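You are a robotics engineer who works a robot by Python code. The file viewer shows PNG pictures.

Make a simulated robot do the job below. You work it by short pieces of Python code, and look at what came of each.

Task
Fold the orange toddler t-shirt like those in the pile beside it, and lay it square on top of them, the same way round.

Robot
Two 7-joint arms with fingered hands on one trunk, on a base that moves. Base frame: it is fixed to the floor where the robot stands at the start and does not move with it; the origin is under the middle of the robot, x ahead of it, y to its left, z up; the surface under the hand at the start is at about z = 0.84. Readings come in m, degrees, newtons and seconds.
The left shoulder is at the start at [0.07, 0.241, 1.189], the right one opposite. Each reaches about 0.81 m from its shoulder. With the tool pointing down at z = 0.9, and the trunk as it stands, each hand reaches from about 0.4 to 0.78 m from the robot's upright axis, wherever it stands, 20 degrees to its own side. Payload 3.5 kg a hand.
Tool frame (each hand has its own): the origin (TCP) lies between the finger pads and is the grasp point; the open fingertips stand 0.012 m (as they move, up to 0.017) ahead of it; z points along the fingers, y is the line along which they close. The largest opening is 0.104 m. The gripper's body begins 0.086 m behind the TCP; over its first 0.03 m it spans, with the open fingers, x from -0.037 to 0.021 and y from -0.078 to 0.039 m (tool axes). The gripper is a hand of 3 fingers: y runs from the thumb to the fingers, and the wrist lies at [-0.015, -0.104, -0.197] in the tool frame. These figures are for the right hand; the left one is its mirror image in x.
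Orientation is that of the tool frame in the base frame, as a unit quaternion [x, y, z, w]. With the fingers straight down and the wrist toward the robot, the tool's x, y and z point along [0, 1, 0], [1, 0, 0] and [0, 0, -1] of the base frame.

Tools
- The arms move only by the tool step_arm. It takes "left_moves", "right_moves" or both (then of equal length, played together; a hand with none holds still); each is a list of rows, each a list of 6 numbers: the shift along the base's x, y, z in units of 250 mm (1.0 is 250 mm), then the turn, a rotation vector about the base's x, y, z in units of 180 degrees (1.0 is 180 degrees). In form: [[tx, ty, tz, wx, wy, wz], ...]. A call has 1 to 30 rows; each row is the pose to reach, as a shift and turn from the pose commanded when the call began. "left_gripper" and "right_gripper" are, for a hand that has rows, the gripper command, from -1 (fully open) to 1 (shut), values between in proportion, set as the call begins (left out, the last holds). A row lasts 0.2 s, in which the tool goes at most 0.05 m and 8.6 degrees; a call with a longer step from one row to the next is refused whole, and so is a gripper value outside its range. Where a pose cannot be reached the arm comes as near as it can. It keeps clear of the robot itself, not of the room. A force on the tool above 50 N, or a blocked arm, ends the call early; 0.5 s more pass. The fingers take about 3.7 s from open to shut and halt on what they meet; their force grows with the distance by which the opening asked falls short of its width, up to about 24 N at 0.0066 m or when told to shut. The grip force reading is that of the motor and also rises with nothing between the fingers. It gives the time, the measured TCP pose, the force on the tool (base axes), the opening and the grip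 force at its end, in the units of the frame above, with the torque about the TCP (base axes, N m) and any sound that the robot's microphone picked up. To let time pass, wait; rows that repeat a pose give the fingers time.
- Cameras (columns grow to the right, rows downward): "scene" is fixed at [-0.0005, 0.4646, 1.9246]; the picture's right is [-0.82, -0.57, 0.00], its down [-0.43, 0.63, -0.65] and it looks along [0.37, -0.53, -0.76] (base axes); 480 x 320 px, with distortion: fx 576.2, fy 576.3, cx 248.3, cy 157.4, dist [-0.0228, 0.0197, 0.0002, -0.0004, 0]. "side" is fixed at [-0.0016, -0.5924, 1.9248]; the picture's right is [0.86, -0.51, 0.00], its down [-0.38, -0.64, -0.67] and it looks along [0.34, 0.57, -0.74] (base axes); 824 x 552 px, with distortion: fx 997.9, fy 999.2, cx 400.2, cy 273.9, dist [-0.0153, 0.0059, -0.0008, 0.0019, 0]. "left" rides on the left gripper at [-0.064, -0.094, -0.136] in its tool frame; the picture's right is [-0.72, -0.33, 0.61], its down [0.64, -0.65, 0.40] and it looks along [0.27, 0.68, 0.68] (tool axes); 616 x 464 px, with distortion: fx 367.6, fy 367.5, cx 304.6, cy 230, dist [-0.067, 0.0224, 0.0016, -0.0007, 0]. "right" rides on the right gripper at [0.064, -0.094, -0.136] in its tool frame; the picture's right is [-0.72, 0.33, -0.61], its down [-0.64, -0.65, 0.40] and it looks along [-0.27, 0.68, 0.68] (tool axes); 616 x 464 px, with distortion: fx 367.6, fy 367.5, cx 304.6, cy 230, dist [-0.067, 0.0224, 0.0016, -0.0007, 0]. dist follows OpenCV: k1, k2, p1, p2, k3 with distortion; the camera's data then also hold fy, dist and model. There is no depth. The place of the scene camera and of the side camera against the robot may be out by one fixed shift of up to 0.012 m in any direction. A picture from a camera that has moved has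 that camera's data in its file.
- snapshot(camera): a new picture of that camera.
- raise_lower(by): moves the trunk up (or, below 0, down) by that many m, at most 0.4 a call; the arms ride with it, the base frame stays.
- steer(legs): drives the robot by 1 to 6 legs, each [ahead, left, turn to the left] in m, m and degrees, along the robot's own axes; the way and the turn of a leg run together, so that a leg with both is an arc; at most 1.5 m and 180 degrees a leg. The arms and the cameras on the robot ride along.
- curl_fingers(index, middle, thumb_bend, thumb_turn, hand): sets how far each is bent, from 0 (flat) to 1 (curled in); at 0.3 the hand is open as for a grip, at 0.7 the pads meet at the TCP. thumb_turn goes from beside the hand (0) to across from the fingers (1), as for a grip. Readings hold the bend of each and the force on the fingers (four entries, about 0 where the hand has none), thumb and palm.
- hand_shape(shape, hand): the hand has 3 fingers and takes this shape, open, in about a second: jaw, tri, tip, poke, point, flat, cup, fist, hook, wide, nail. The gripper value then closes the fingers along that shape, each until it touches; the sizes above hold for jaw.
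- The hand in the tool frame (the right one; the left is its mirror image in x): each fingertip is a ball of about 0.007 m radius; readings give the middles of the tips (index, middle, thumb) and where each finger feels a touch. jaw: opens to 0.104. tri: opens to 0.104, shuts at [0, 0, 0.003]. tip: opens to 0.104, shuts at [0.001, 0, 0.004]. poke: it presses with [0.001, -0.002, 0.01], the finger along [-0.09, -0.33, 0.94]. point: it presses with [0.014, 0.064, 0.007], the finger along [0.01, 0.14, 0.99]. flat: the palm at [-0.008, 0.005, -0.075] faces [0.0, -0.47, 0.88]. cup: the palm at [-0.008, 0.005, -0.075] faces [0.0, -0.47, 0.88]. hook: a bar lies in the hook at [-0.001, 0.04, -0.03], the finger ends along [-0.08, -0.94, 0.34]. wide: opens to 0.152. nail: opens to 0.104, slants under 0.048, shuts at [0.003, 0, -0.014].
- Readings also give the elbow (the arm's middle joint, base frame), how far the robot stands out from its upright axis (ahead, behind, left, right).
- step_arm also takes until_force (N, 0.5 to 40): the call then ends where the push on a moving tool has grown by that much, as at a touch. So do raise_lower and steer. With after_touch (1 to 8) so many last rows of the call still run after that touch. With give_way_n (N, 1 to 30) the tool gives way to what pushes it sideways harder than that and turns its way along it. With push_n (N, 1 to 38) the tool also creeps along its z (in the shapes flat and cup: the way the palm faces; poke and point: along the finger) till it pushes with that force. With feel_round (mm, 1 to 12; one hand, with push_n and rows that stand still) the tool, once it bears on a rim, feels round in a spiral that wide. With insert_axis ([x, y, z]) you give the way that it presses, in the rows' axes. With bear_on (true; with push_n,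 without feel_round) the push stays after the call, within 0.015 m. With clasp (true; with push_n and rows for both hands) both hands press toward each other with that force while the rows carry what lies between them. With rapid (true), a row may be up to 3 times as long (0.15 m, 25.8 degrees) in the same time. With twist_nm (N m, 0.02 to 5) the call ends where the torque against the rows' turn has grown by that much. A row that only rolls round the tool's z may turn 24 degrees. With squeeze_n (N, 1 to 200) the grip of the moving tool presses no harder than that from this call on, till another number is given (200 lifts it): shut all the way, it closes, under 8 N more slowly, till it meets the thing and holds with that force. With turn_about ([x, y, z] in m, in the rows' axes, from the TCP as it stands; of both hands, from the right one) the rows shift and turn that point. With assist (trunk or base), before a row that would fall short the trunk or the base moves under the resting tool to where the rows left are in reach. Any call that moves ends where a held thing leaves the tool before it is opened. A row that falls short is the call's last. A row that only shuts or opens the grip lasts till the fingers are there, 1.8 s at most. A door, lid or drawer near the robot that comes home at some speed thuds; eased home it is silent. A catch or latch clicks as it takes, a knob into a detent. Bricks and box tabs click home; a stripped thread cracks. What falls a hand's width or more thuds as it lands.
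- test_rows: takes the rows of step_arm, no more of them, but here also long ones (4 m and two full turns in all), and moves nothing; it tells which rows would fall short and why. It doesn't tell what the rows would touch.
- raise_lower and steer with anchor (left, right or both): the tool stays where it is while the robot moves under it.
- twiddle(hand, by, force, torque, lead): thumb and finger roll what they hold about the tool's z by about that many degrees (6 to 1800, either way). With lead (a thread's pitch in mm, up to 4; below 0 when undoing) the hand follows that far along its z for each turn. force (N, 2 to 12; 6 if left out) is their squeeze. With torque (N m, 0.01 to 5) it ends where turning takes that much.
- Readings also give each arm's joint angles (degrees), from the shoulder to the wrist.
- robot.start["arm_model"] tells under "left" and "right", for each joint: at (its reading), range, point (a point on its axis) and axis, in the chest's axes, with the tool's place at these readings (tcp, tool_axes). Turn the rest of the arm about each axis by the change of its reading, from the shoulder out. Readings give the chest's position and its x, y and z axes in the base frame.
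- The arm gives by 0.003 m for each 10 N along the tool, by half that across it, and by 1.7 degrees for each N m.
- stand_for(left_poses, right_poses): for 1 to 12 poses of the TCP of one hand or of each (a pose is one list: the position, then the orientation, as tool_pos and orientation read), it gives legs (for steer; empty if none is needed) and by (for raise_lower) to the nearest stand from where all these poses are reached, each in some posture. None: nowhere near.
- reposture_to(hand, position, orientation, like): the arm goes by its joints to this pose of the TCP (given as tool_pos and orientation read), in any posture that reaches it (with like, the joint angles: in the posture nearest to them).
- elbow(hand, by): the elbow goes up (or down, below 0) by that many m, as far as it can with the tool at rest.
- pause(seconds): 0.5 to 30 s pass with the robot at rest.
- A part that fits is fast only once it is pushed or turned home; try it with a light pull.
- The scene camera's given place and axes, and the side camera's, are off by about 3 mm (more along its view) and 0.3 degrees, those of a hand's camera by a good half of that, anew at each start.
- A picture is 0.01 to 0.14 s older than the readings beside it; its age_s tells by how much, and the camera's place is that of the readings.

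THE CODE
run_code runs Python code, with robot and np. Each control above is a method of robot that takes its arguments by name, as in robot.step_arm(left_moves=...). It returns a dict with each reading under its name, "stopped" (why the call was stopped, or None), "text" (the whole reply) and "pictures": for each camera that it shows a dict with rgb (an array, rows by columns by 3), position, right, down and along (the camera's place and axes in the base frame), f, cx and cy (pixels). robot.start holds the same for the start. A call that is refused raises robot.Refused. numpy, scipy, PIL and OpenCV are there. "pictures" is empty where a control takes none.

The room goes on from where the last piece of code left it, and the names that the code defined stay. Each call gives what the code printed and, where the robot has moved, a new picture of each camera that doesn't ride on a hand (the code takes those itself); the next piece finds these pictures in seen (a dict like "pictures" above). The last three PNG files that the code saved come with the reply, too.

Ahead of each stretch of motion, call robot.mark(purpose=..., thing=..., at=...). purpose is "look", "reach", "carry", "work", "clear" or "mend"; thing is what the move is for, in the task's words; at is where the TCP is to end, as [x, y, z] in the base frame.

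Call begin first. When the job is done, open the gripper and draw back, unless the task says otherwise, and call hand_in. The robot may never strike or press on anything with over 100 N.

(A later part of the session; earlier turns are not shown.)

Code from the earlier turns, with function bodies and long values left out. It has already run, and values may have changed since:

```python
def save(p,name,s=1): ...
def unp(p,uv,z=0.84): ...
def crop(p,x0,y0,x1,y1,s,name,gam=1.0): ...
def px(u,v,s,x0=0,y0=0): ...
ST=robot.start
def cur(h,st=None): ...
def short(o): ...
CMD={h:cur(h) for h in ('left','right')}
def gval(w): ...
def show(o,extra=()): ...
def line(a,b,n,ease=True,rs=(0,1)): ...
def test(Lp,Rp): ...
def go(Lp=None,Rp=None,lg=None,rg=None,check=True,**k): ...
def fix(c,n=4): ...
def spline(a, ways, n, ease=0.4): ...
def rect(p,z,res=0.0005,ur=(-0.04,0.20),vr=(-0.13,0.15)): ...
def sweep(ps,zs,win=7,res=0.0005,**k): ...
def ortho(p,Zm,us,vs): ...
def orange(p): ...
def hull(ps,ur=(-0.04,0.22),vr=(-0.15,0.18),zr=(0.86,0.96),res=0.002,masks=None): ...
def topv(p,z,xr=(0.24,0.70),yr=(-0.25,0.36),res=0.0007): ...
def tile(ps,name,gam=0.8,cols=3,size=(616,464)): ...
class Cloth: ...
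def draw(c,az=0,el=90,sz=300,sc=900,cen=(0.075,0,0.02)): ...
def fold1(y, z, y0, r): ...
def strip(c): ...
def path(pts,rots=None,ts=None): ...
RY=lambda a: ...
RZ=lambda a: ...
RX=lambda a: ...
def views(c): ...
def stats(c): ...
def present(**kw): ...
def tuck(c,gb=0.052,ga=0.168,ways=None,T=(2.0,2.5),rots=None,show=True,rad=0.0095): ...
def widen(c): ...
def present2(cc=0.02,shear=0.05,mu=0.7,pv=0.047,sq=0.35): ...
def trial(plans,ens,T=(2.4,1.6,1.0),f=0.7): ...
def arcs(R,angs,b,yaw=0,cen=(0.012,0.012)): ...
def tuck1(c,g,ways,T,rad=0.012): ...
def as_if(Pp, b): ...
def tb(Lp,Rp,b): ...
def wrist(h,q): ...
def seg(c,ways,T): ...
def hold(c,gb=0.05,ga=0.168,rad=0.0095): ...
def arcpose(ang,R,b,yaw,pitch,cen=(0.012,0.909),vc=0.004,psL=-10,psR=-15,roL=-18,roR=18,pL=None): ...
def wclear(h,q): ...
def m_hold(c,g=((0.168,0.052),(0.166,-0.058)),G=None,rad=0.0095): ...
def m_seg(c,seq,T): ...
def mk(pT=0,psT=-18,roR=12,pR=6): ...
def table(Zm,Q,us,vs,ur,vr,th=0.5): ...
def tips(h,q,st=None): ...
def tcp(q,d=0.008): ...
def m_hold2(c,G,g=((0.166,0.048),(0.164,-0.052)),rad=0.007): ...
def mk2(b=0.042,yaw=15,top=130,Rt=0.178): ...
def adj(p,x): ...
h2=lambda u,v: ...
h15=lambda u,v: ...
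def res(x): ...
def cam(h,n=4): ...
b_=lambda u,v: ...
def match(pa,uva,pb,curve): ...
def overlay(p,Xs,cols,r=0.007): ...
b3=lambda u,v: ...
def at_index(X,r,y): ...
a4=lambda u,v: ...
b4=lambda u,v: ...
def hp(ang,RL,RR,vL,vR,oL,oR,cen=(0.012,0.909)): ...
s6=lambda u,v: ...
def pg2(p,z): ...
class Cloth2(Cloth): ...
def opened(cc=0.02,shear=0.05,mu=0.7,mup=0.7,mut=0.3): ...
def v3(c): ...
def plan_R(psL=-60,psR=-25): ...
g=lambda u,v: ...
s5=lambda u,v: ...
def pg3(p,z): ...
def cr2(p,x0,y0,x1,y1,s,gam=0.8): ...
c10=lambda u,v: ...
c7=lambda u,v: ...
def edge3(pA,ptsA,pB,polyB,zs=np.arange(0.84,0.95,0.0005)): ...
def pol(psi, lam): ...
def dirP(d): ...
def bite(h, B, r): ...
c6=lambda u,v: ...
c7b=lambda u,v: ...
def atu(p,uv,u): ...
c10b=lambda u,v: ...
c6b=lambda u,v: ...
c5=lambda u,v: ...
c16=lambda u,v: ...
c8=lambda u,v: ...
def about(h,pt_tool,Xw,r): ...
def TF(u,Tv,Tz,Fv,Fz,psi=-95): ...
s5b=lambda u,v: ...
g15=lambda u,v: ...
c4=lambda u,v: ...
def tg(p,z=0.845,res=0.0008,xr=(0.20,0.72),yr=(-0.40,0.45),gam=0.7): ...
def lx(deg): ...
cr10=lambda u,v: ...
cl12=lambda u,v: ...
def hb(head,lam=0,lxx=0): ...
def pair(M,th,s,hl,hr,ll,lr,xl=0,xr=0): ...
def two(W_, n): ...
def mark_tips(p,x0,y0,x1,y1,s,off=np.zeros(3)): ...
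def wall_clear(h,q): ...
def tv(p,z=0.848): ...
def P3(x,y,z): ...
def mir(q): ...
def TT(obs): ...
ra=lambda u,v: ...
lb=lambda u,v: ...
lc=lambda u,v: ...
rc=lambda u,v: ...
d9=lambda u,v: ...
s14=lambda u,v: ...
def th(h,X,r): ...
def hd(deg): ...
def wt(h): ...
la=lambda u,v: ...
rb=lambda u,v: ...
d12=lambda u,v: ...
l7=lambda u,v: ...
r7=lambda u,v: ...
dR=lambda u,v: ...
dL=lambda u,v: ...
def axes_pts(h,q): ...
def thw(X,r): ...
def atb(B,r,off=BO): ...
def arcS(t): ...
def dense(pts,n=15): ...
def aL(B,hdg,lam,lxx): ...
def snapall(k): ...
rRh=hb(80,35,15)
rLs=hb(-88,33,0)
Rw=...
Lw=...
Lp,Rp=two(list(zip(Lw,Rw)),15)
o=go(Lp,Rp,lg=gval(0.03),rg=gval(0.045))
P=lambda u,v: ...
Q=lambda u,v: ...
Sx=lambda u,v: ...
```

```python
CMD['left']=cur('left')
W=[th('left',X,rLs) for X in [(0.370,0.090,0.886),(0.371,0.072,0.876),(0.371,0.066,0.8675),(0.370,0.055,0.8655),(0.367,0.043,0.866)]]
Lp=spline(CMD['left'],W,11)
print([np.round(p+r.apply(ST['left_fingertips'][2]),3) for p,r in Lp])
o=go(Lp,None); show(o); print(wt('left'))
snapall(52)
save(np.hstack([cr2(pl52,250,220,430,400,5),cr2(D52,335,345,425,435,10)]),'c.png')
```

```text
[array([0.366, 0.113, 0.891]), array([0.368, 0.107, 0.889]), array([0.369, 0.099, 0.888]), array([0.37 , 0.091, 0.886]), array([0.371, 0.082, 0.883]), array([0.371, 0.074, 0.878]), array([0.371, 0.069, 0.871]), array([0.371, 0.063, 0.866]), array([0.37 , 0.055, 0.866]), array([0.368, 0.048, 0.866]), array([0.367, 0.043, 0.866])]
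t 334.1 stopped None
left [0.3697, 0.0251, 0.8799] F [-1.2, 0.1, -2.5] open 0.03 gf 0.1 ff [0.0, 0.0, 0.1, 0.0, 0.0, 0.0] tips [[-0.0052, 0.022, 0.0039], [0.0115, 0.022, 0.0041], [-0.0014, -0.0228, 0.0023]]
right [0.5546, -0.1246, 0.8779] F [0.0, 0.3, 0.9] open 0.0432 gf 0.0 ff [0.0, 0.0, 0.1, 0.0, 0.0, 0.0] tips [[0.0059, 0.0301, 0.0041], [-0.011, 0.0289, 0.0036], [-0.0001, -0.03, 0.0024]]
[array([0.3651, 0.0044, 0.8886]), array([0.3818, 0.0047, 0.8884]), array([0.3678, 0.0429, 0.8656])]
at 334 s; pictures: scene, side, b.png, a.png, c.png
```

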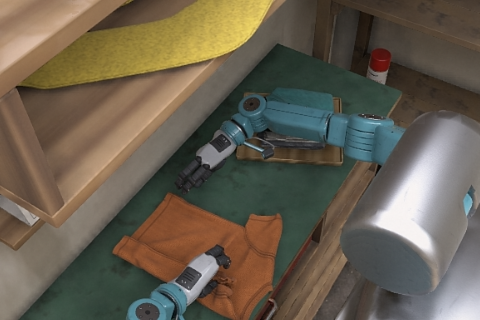

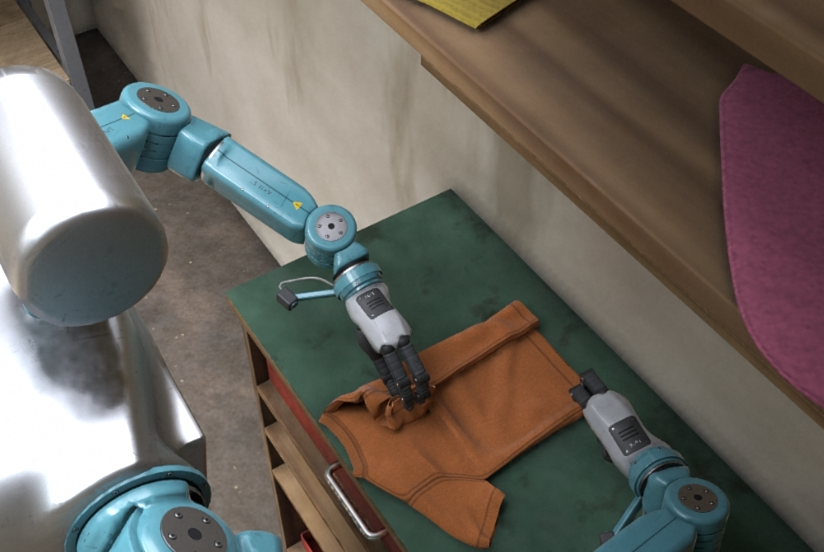

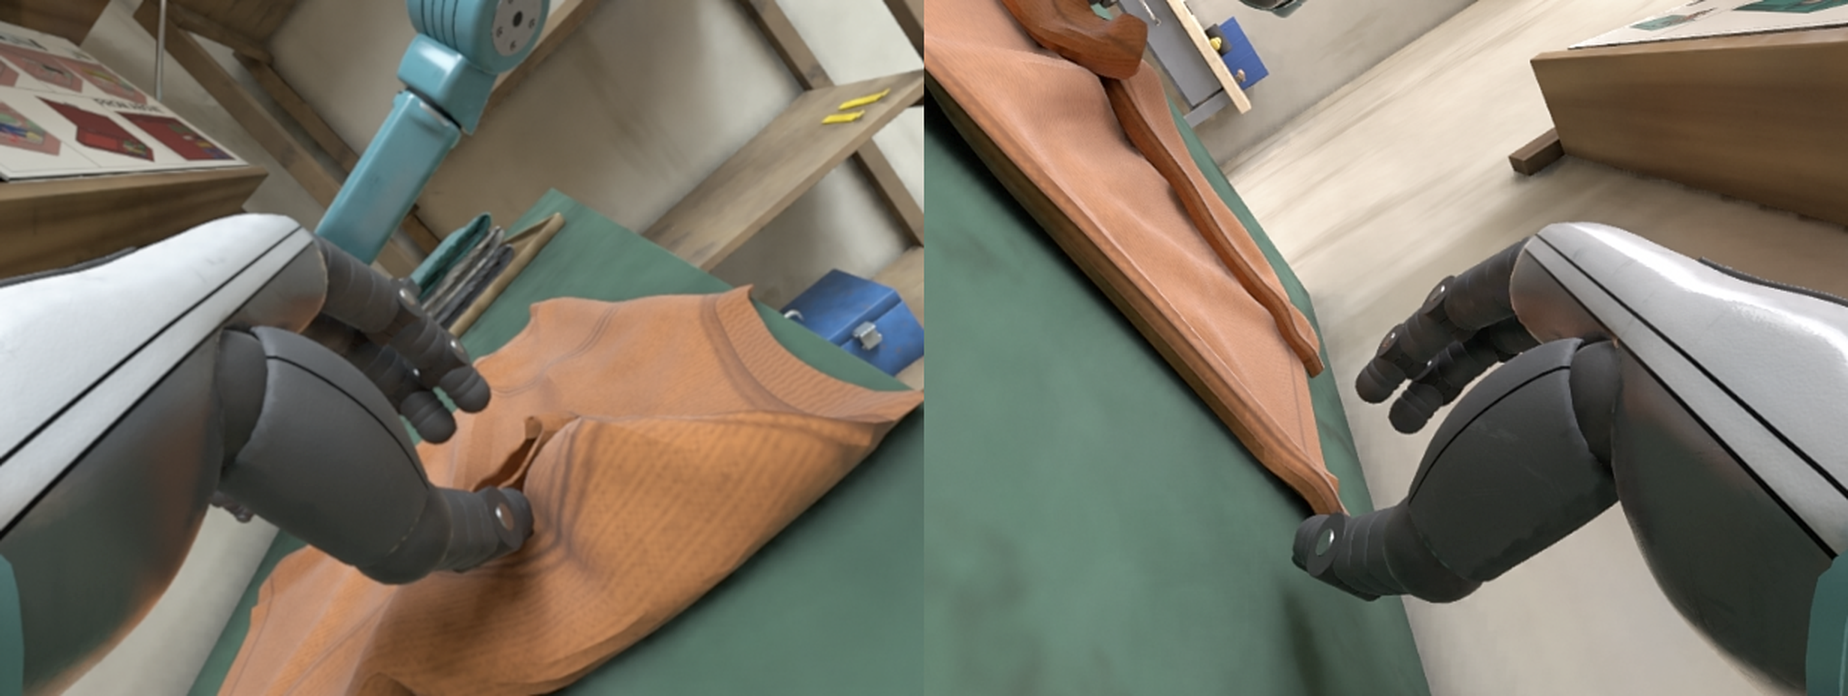

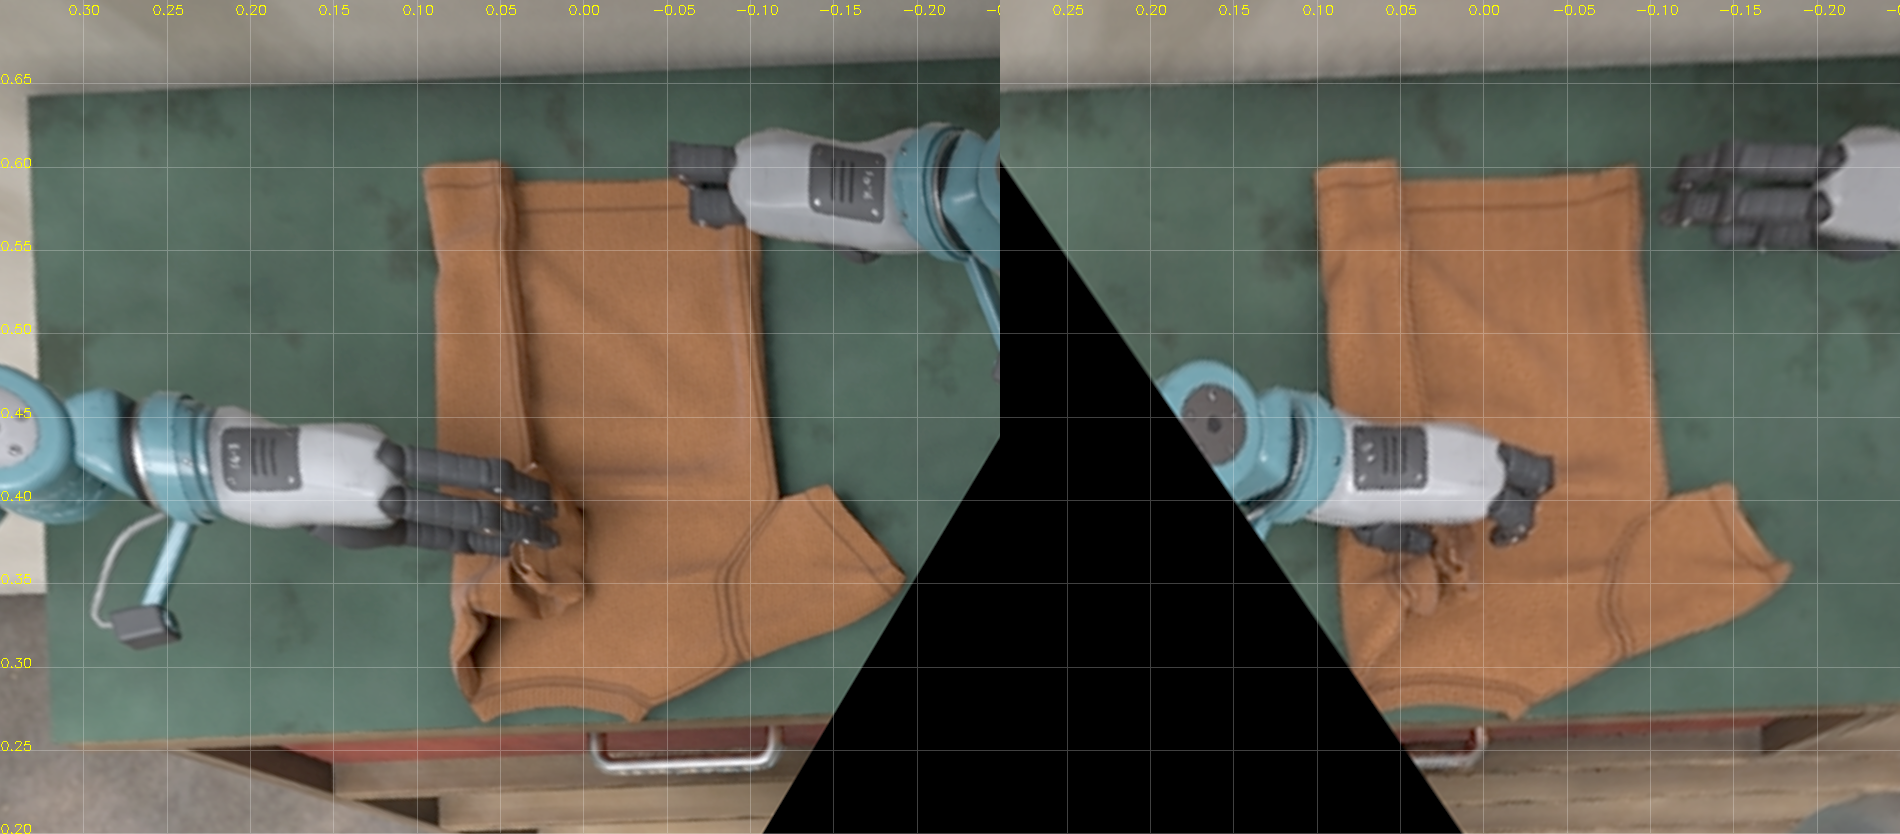

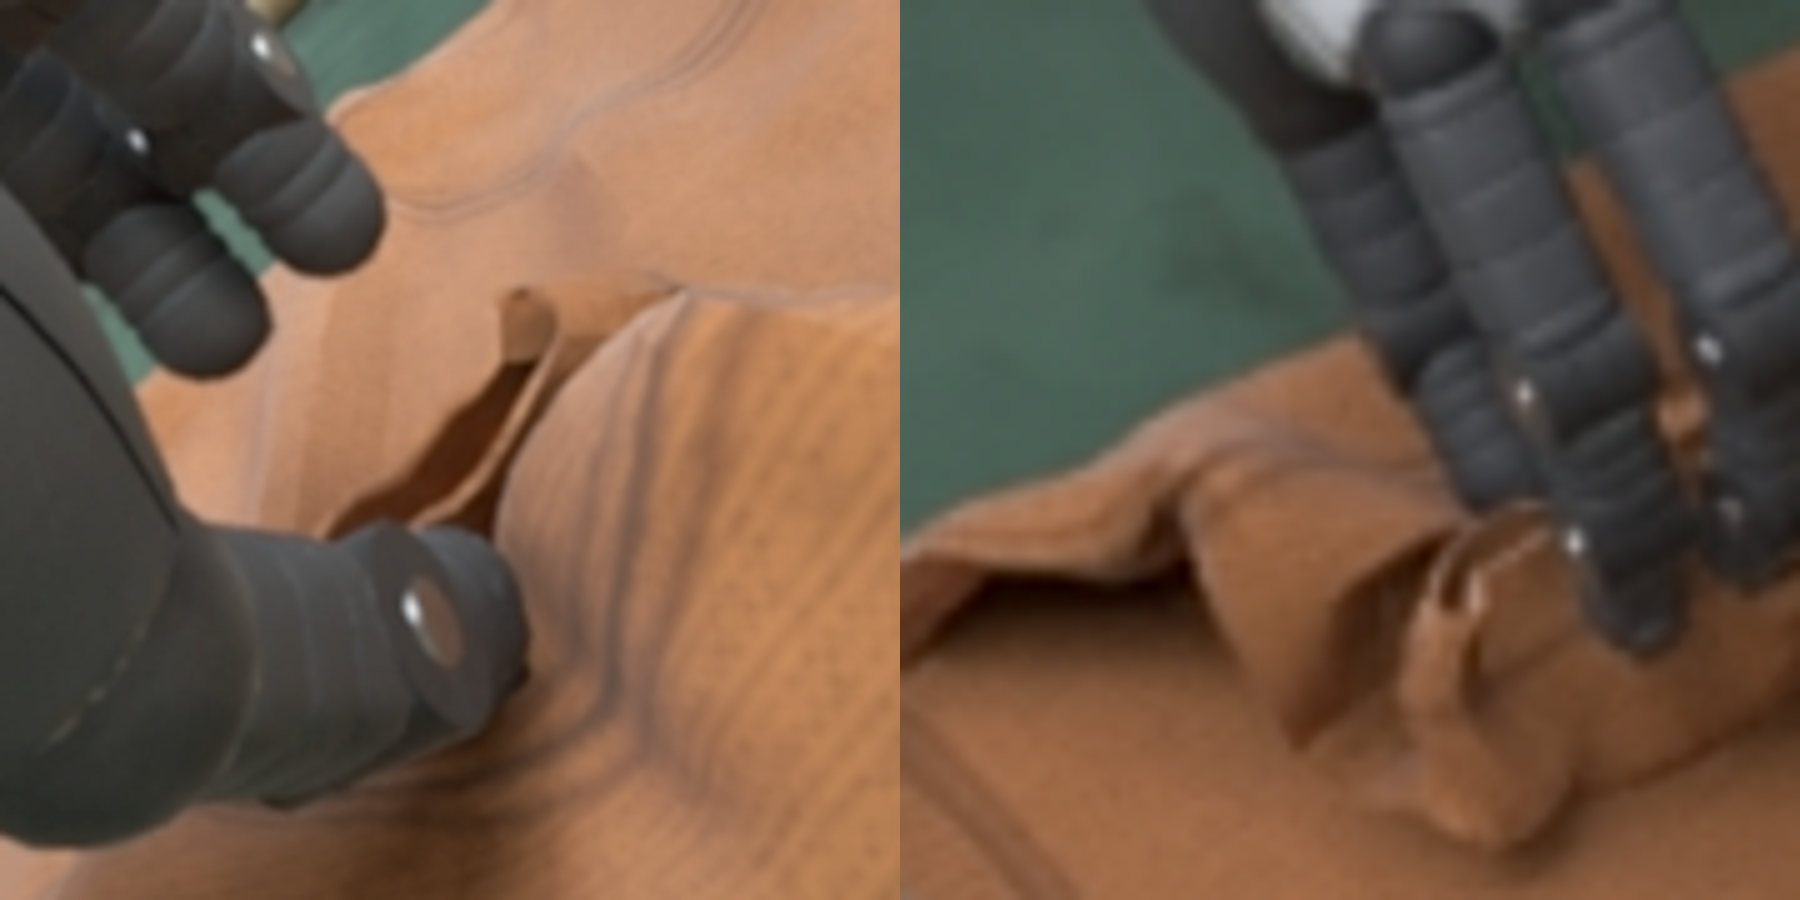

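```python
P=lambda u,v: px(u,v,5,250,220); Q=lambda u,v: px(u-900,v,10,335,345)
print('tip',TT([(pl52,P(520,292)),(D52,Q(1450,612))]))
print('low lip',TT([(pl52,P(470,490)),(D52,Q(1480,520))]))
print('top lip',TT([(pl52,P(440,425)),(D52,Q(1505,565))]))
print('ridge',TT([(pl52,P(505,480)),(D52,Q(1440,520))]))
print('sh kink',TT([(pl52,P(690,292)),(D52,Q(1195,485))]))
print('apex',[np.round(unp(D52,[Q(1700,750)],z)[0],4) for z in (0.855,0.862)],[np.round(unp(D52,[Q(1500,840)],z)[0],4) for z in (0.855,0.862)])
save(np.hstack([cr2(S52,190,245,260,315,12),cr2(pr52,20,0,160,140,6)]),'c.png')
```

```text
tip (array([0.3487, 0.0214, 0.8749]), array([0.0007, 0.0007]))
low lip (array([0.3612, 0.0351, 0.8687]), array([0.0008, 0.0008]))
top lip (array([0.3609, 0.0266, 0.8712]), array([0.0006, 0.0006]))
ridge (array([0.3569, 0.0378, 0.8687]), array([0.0007, 0.0007]))
sh kink (array([0.3295, 0.052 , 0.8793]), array([0.0006, 0.0006]))
apex [array([ 0.3727, -0.0009,  0.855 ]), array([ 0.3702, -0.0048,  0.862 ])] [array([0.3441, 0.0006, 0.855 ]), array([ 0.3418, -0.0034,  0.862 ])]
at 334 s; pictures: c.png
```

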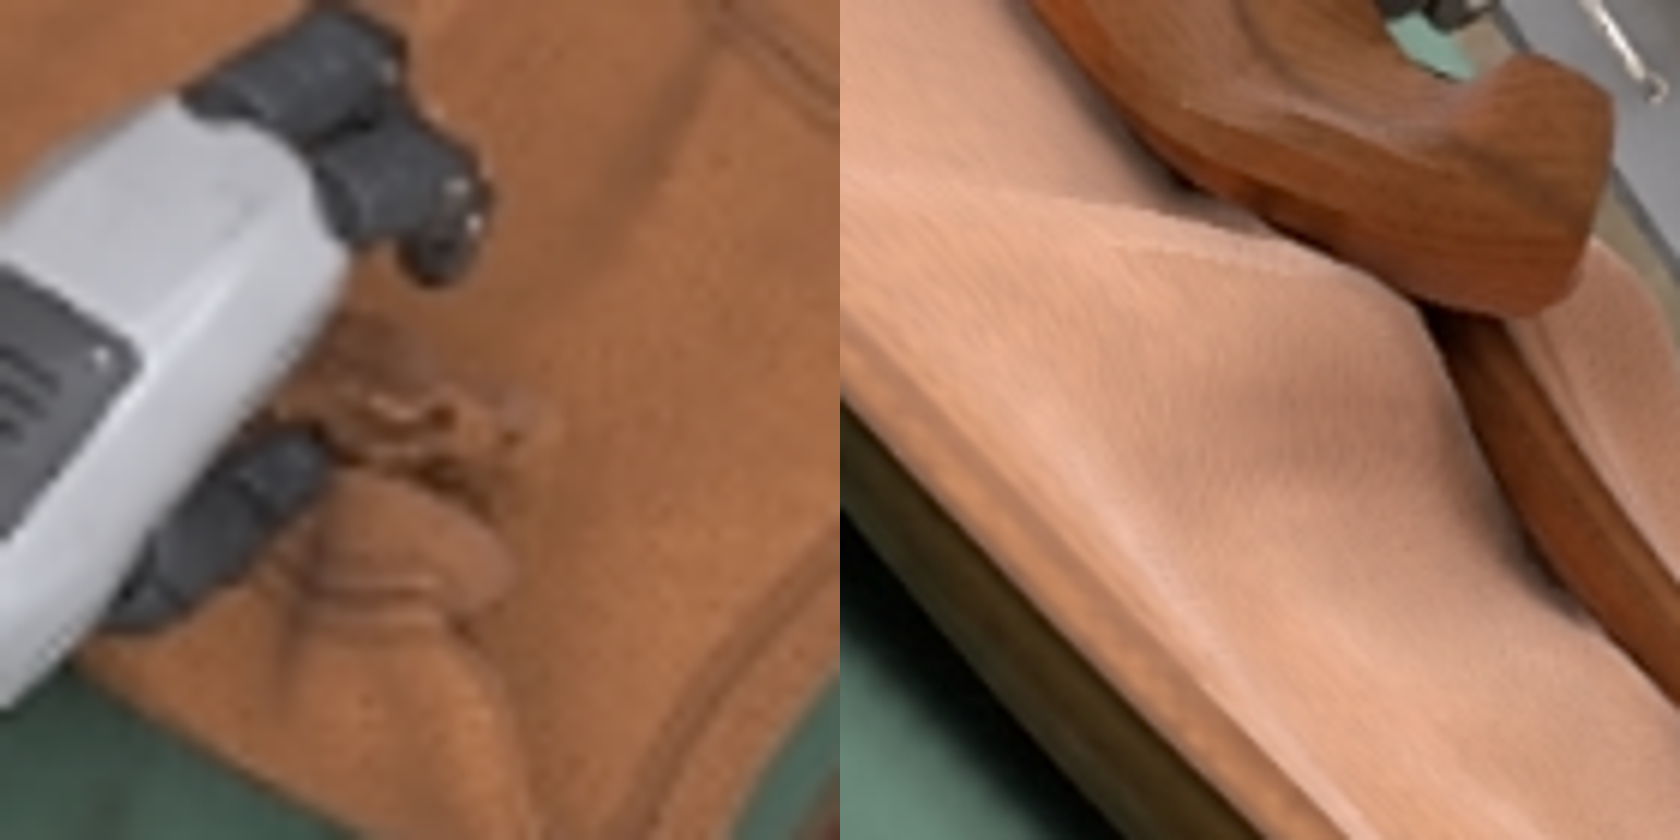

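```python
CMD['left']=cur('left')
def thy(X,r,ty): return (np.array(X,float)-r.apply([-0.001,ty,0.0025]),r)
X=(0.365,0.047,0.859)
q0=thy(X,hb(-90,18),-0.0228)
o=go(line(CMD['left'],q0,4),None); print(wt('left'),o['left_contact_force'])
pl53=cam('left'); D53=fix('side')
save(np.hstack([cr2(pl53,250,220,430,400,5),cr2(D53,335,345,425,435,10)]),'c.png')
```

```text
[array([0.3606, 0.0039, 0.871 ]), array([0.3773, 0.0039, 0.8708]), array([0.3642, 0.0469, 0.8585])] [-0.3, -0.3, -0.7]
at 336 s; pictures: scene, side, c.png
```

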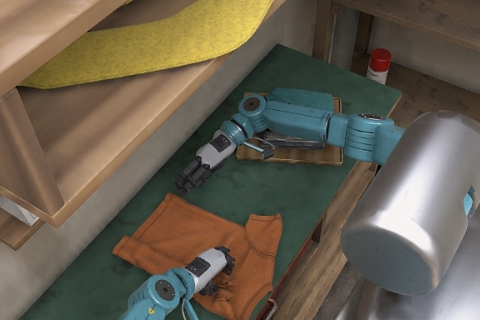

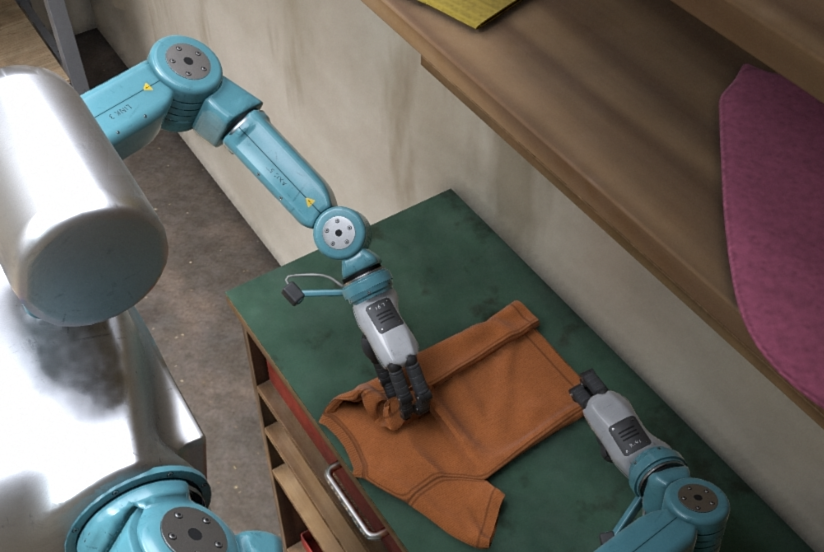

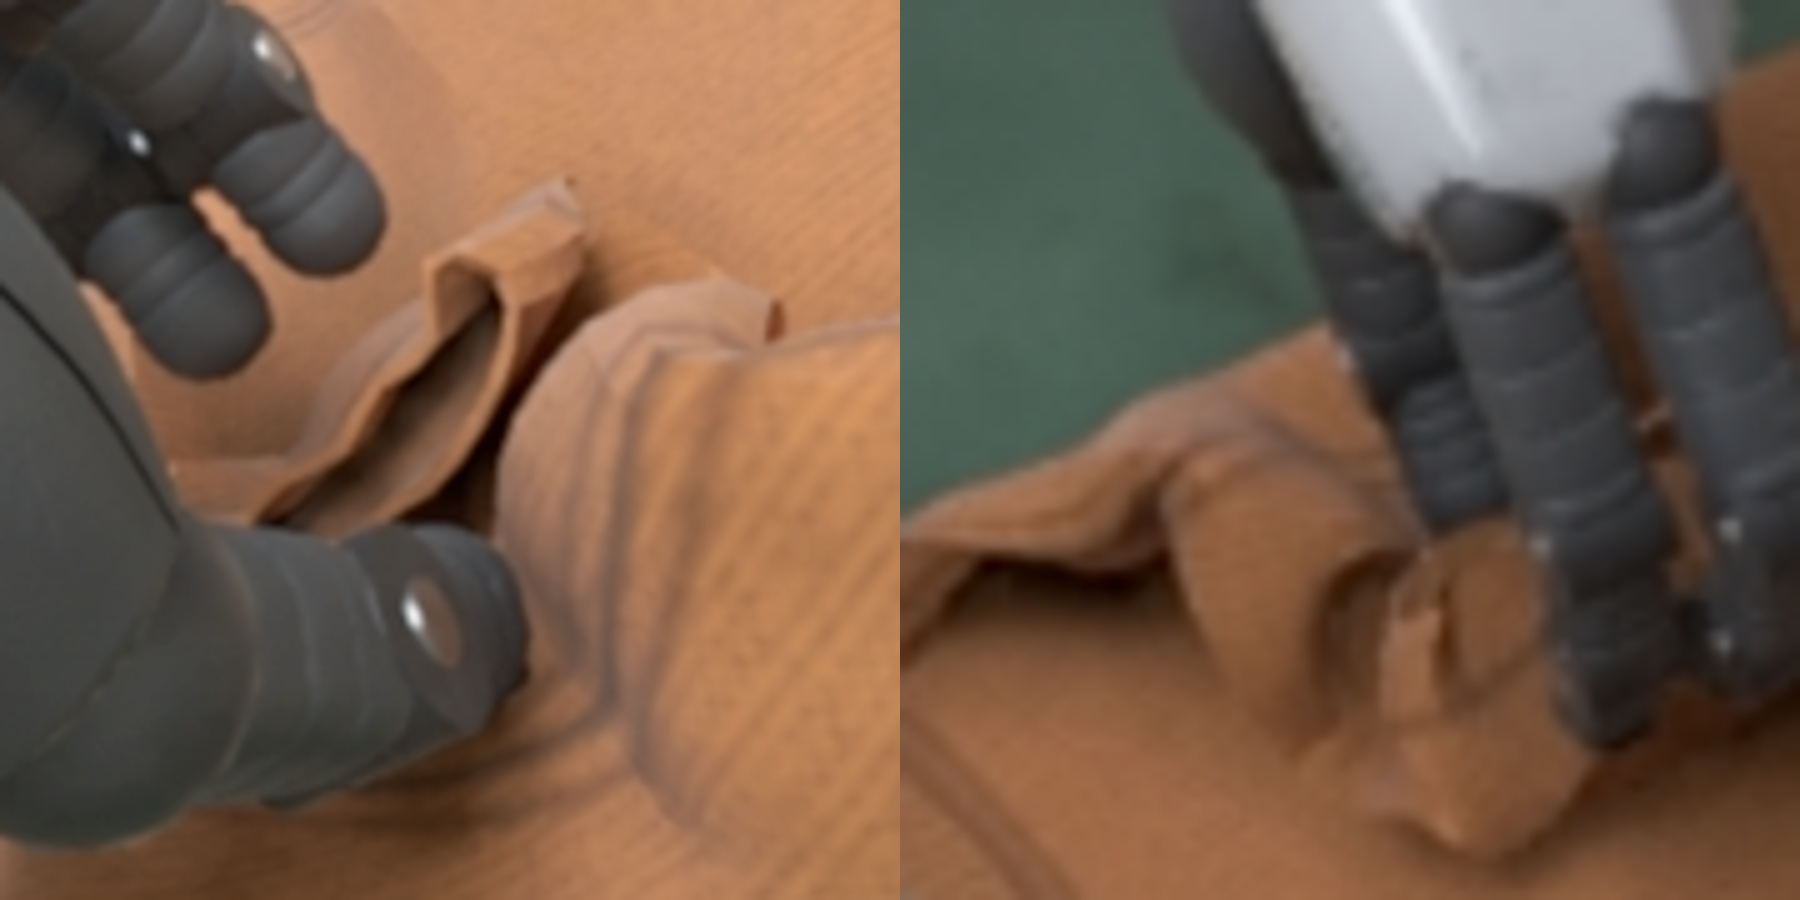

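```python
q1=thy((0.364,0.046,0.8595),hb(-90,20),-0.011)
Lp=line(CMD['left'],q1,5,ease=False)+[q1]*2
o=go(Lp,None,lg=1); show(o); print(wt('left'))
pl54=cam('left'); D54=fix('side')
save(np.hstack([cr2(pl54,250,220,430,400,5),cr2(D54,335,345,425,435,10)]),'c.png')
```

```text
t 337.4 stopped None
left [0.3647, 0.0365, 0.8656] F [-0.6, 0.3, -1.4] open 0.0 gf 13.6 ff [0.0, 0.0, 0.1, 0.0, 0.0, 0.0] tips [[-0.0071, 0.0051, 0.005], [0.0114, 0.0015, 0.0055], [0.0008, -0.0101, 0.0042]]
right [0.5545, -0.1245, 0.878] F [0.0, 0.7, 0.3] open 0.0432 gf 0.1 ff [0.1, 0.1, 0.1, 0.0, 0.1, 0.0] tips [[0.0059, 0.0301, 0.0041], [-0.011, 0.0289, 0.0036], [-0.0001, -0.03, 0.0024]]
[array([0.3576, 0.03  , 0.8627]), array([0.3761, 0.0332, 0.8609]), array([0.3654, 0.0445, 0.8582])]
at 337 s; pictures: scene, side, c.png
```

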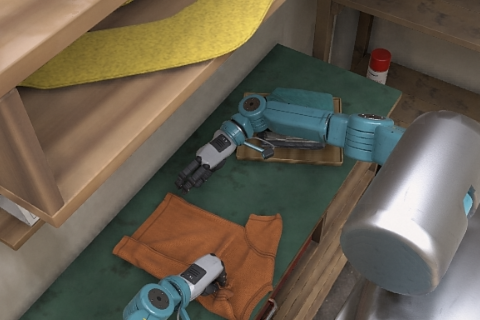

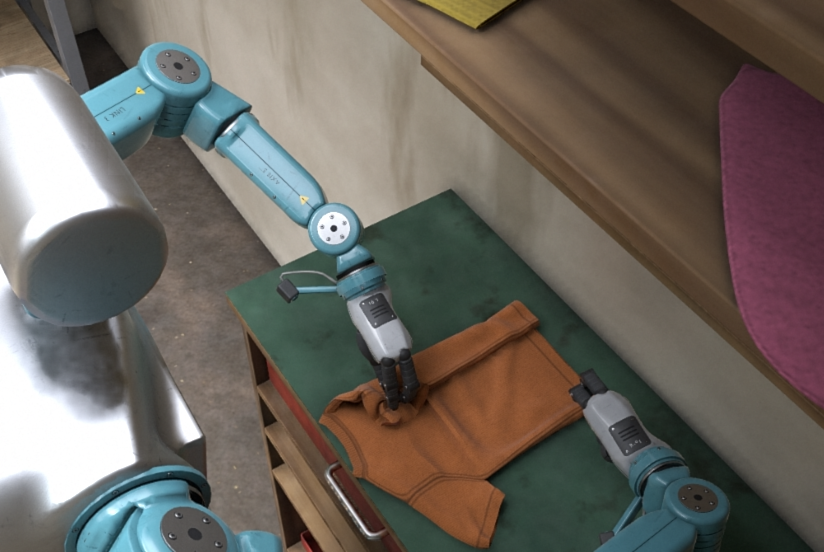

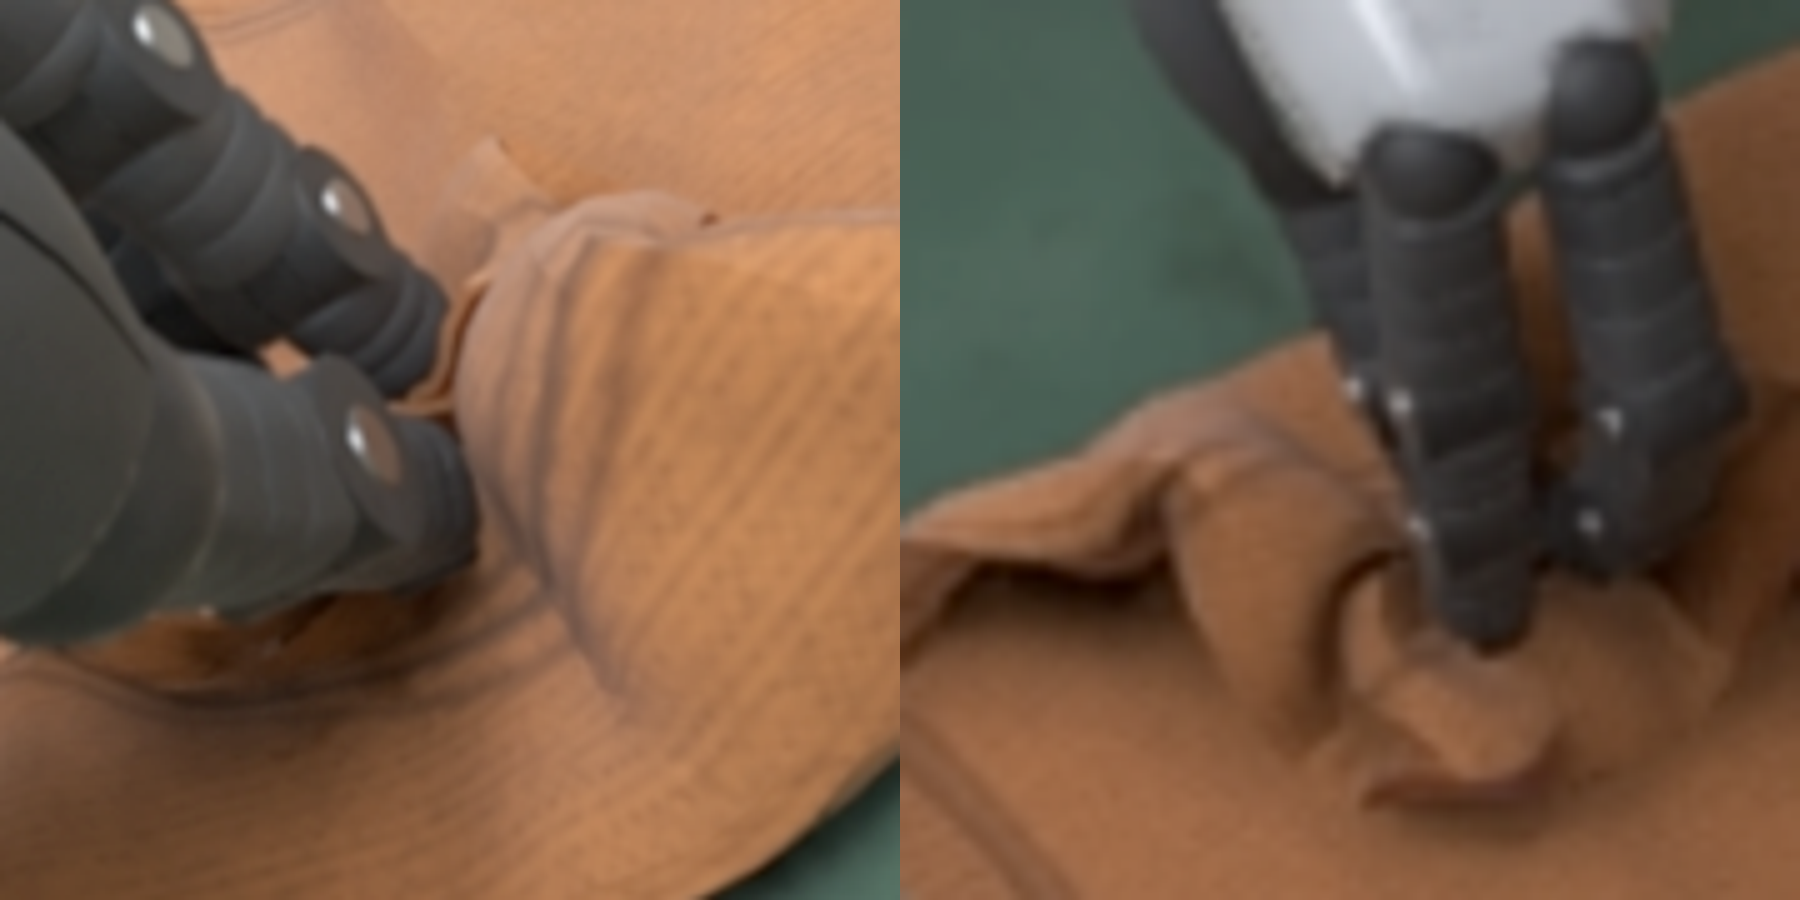

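```python
Lw=[aL((0.365,0.039,0.862),-90,20,0),aL((0.365,0.037,0.875),-90,16,0),aL((0.365,0.028,0.895),-90,8,0),aL((0.365,0.012,0.908),-90,-2,0),aL((0.366,-0.002,0.908),-90,-8,0)]
Lp=[CMD['left']]*2+spline(CMD['left'],Lw[1:],9)
robot.mark(purpose='work',thing='lay the left sleeve of the orange t-shirt flat across',at=[0.365,-0.04,0.868])
o=go(Lp,None); show(o)
snapall(55)
save(np.hstack([cr2(S55,185,225,275,315,10),cr2(D55,325,355,415,445,10)]),'c.png')
```

```text
t 340.2 stopped None
left [0.366, -0.0073, 0.912] F [0.1, 0.0, -0.6] open 0.0 gf 24.0 ff [0.0, 0.0, 0.0, 0.0, 0.0, 0.1] tips [[-0.0066, 0.0047, 0.0054], [0.0087, 0.0009, 0.0058], [0.0, -0.0079, 0.004]]
right [0.5544, -0.1246, 0.8782] F [-0.1, 0.6, 0.7] open 0.0432 gf 0.0 ff [0.0, 0.0, 0.1, 0.1, 0.0, 0.0] tips [[0.0059, 0.0301, 0.0041], [-0.011, 0.0289, 0.0036], [-0.0001, -0.03, 0.0024]]
at 341 s; pictures: scene, side, b.png, a.png, c.png
```

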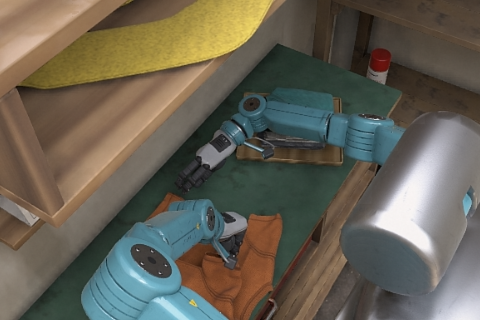

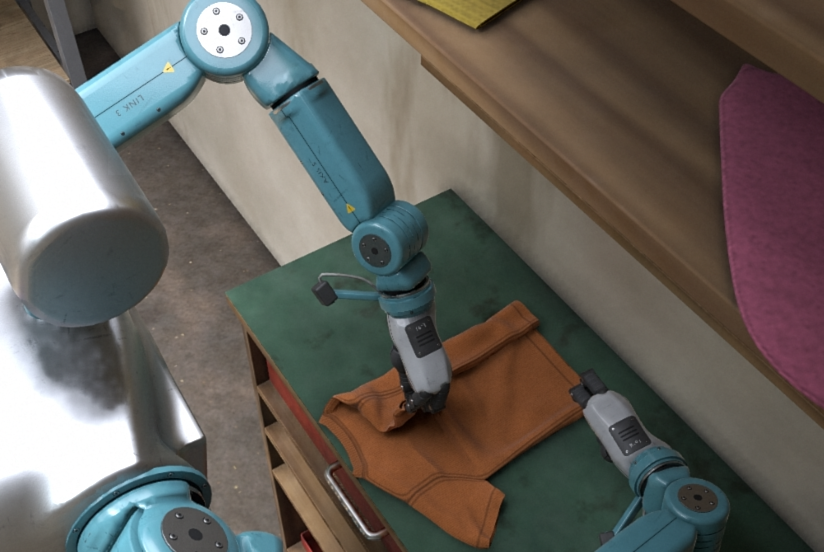

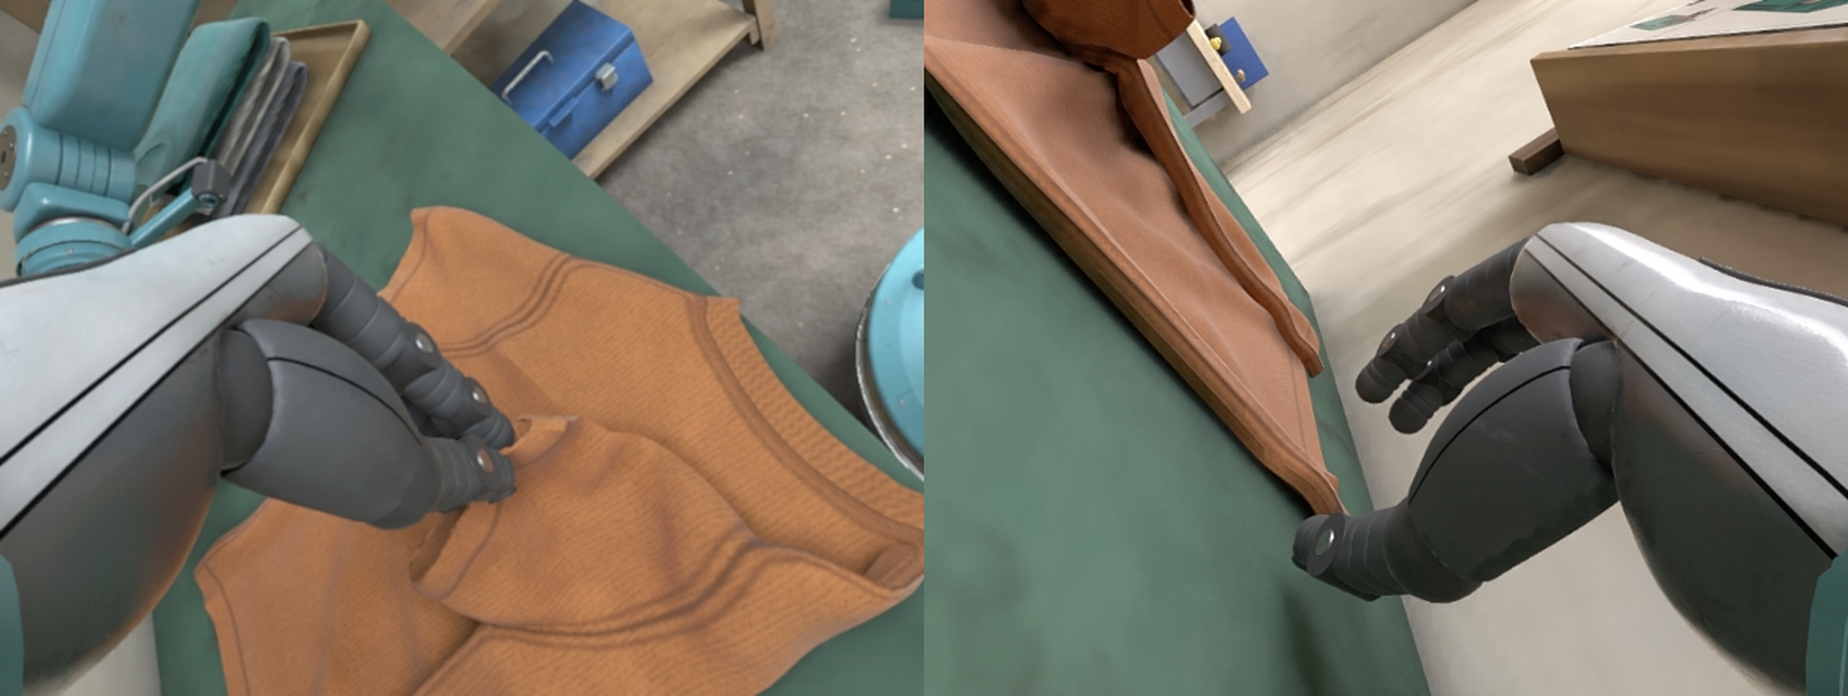

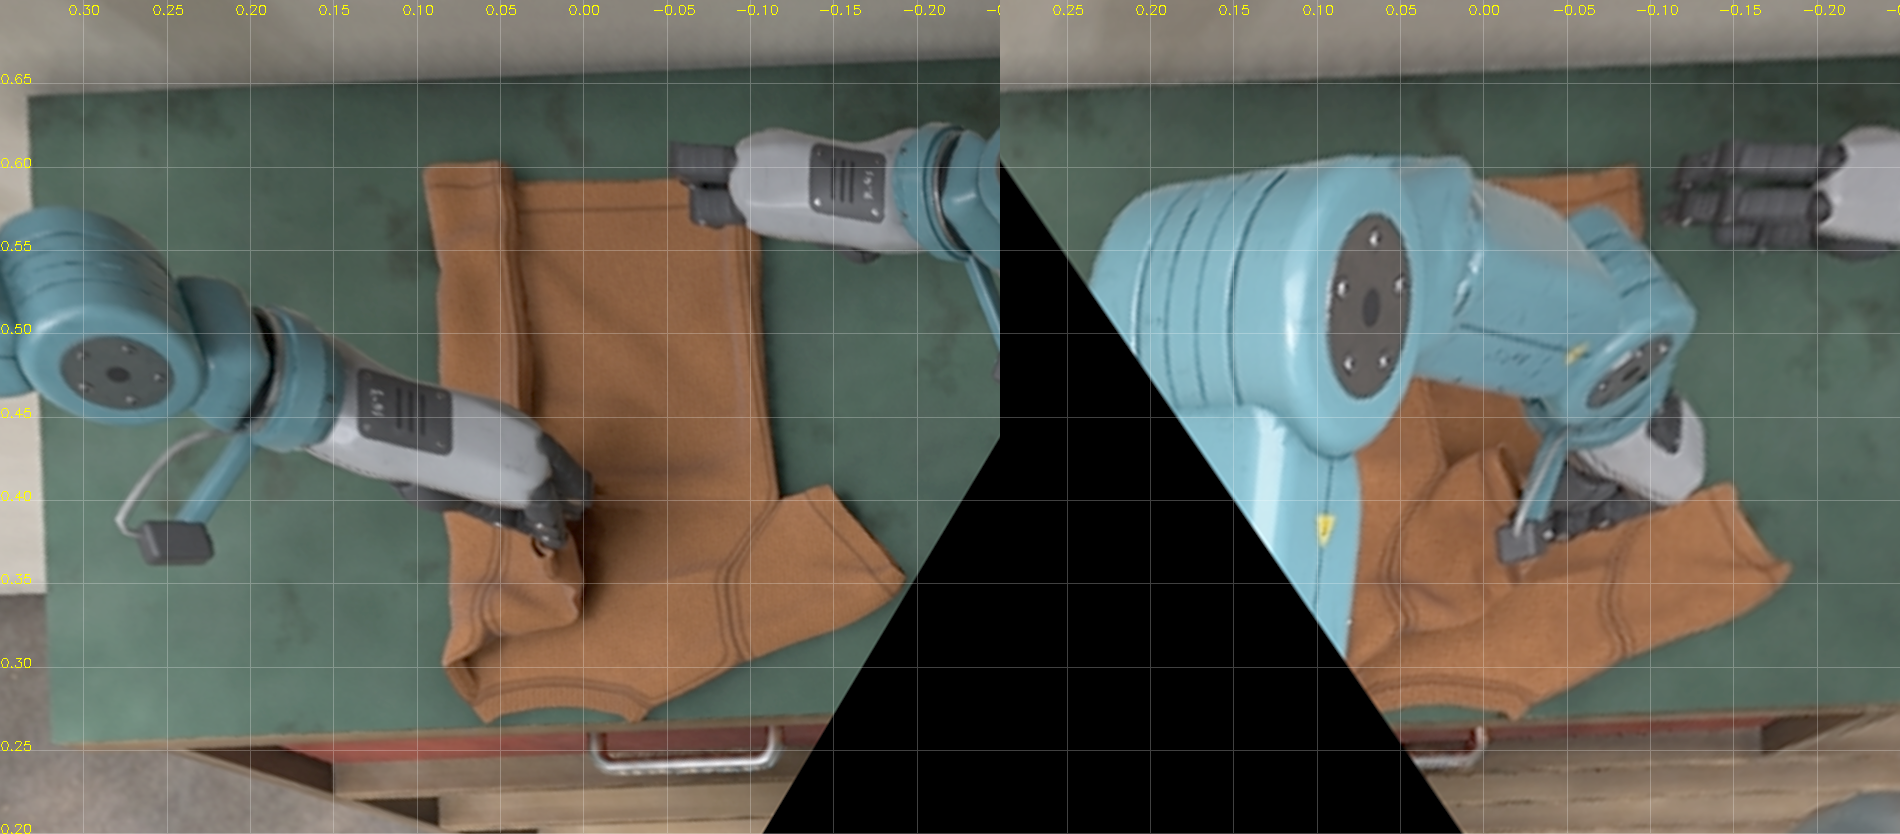

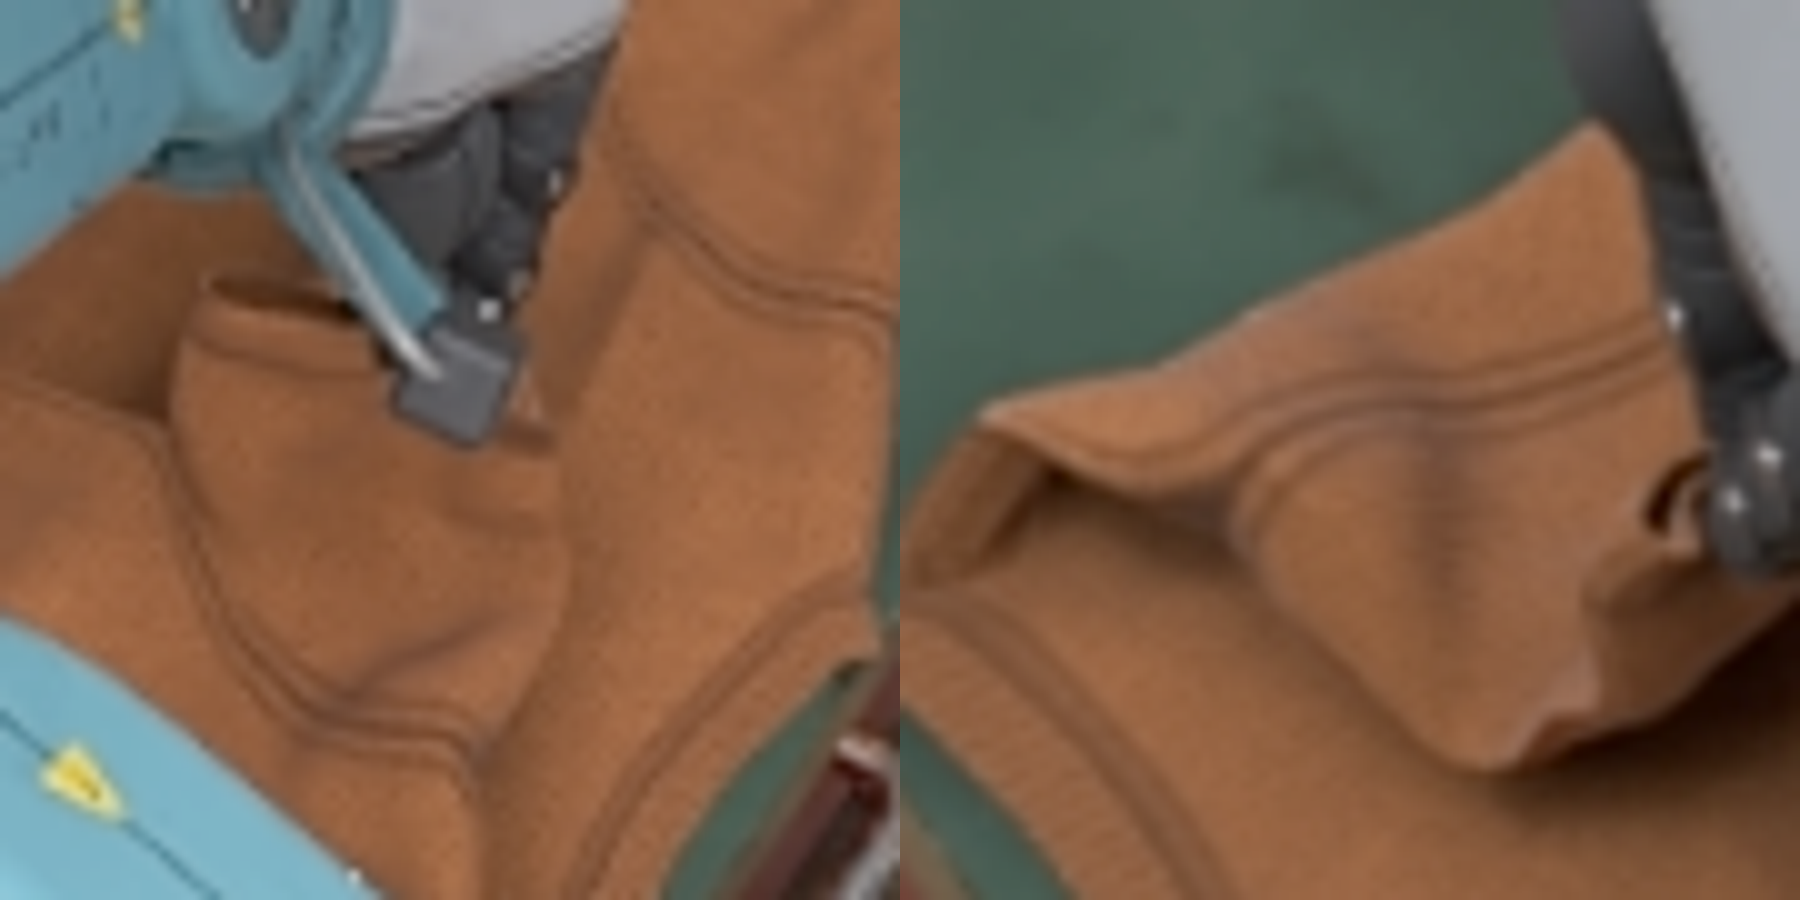

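```python
Lw=[aL((0.365,-0.020,0.897),-90,-14,0),aL((0.364,-0.032,0.881),-90,-19,0),aL((0.363,-0.037,0.866),-90,-22,0)]
Lp=spline(CMD['left'],Lw,6)
o=go(Lp,None)
o=go([Lw[-1]]*3,None,lg=gval(0.02)); show(o); print(wt('left'))
snapall(56)
```

```text
t 347.2 stopped None
left [0.3626, -0.0425, 0.8679] F [1.5, -0.3, 0.7] open 0.0198 gf 0.0 ff [0.0, 0.0, 0.1, 0.0, 0.0, 0.1] tips [[-0.0068, 0.018, 0.0046], [0.0107, 0.0174, 0.0037], [0.0002, -0.0173, 0.0027]]
right [0.5547, -0.1247, 0.8781] F [0.2, 0.7, 0.7] open 0.0432 gf 0.1 ff [0.0, 0.0, 0.0, 0.1, 0.0, 0.0] tips [[0.0059, 0.0301, 0.0041], [-0.011, 0.0289, 0.0036], [-0.0001, -0.03, 0.0024]]
[array([ 0.3559, -0.0576,  0.857 ]), array([ 0.3734, -0.0573,  0.8581]), array([ 0.3627, -0.0254,  0.8717])]
at 347 s; pictures: scene, side, b.png, a.png
```

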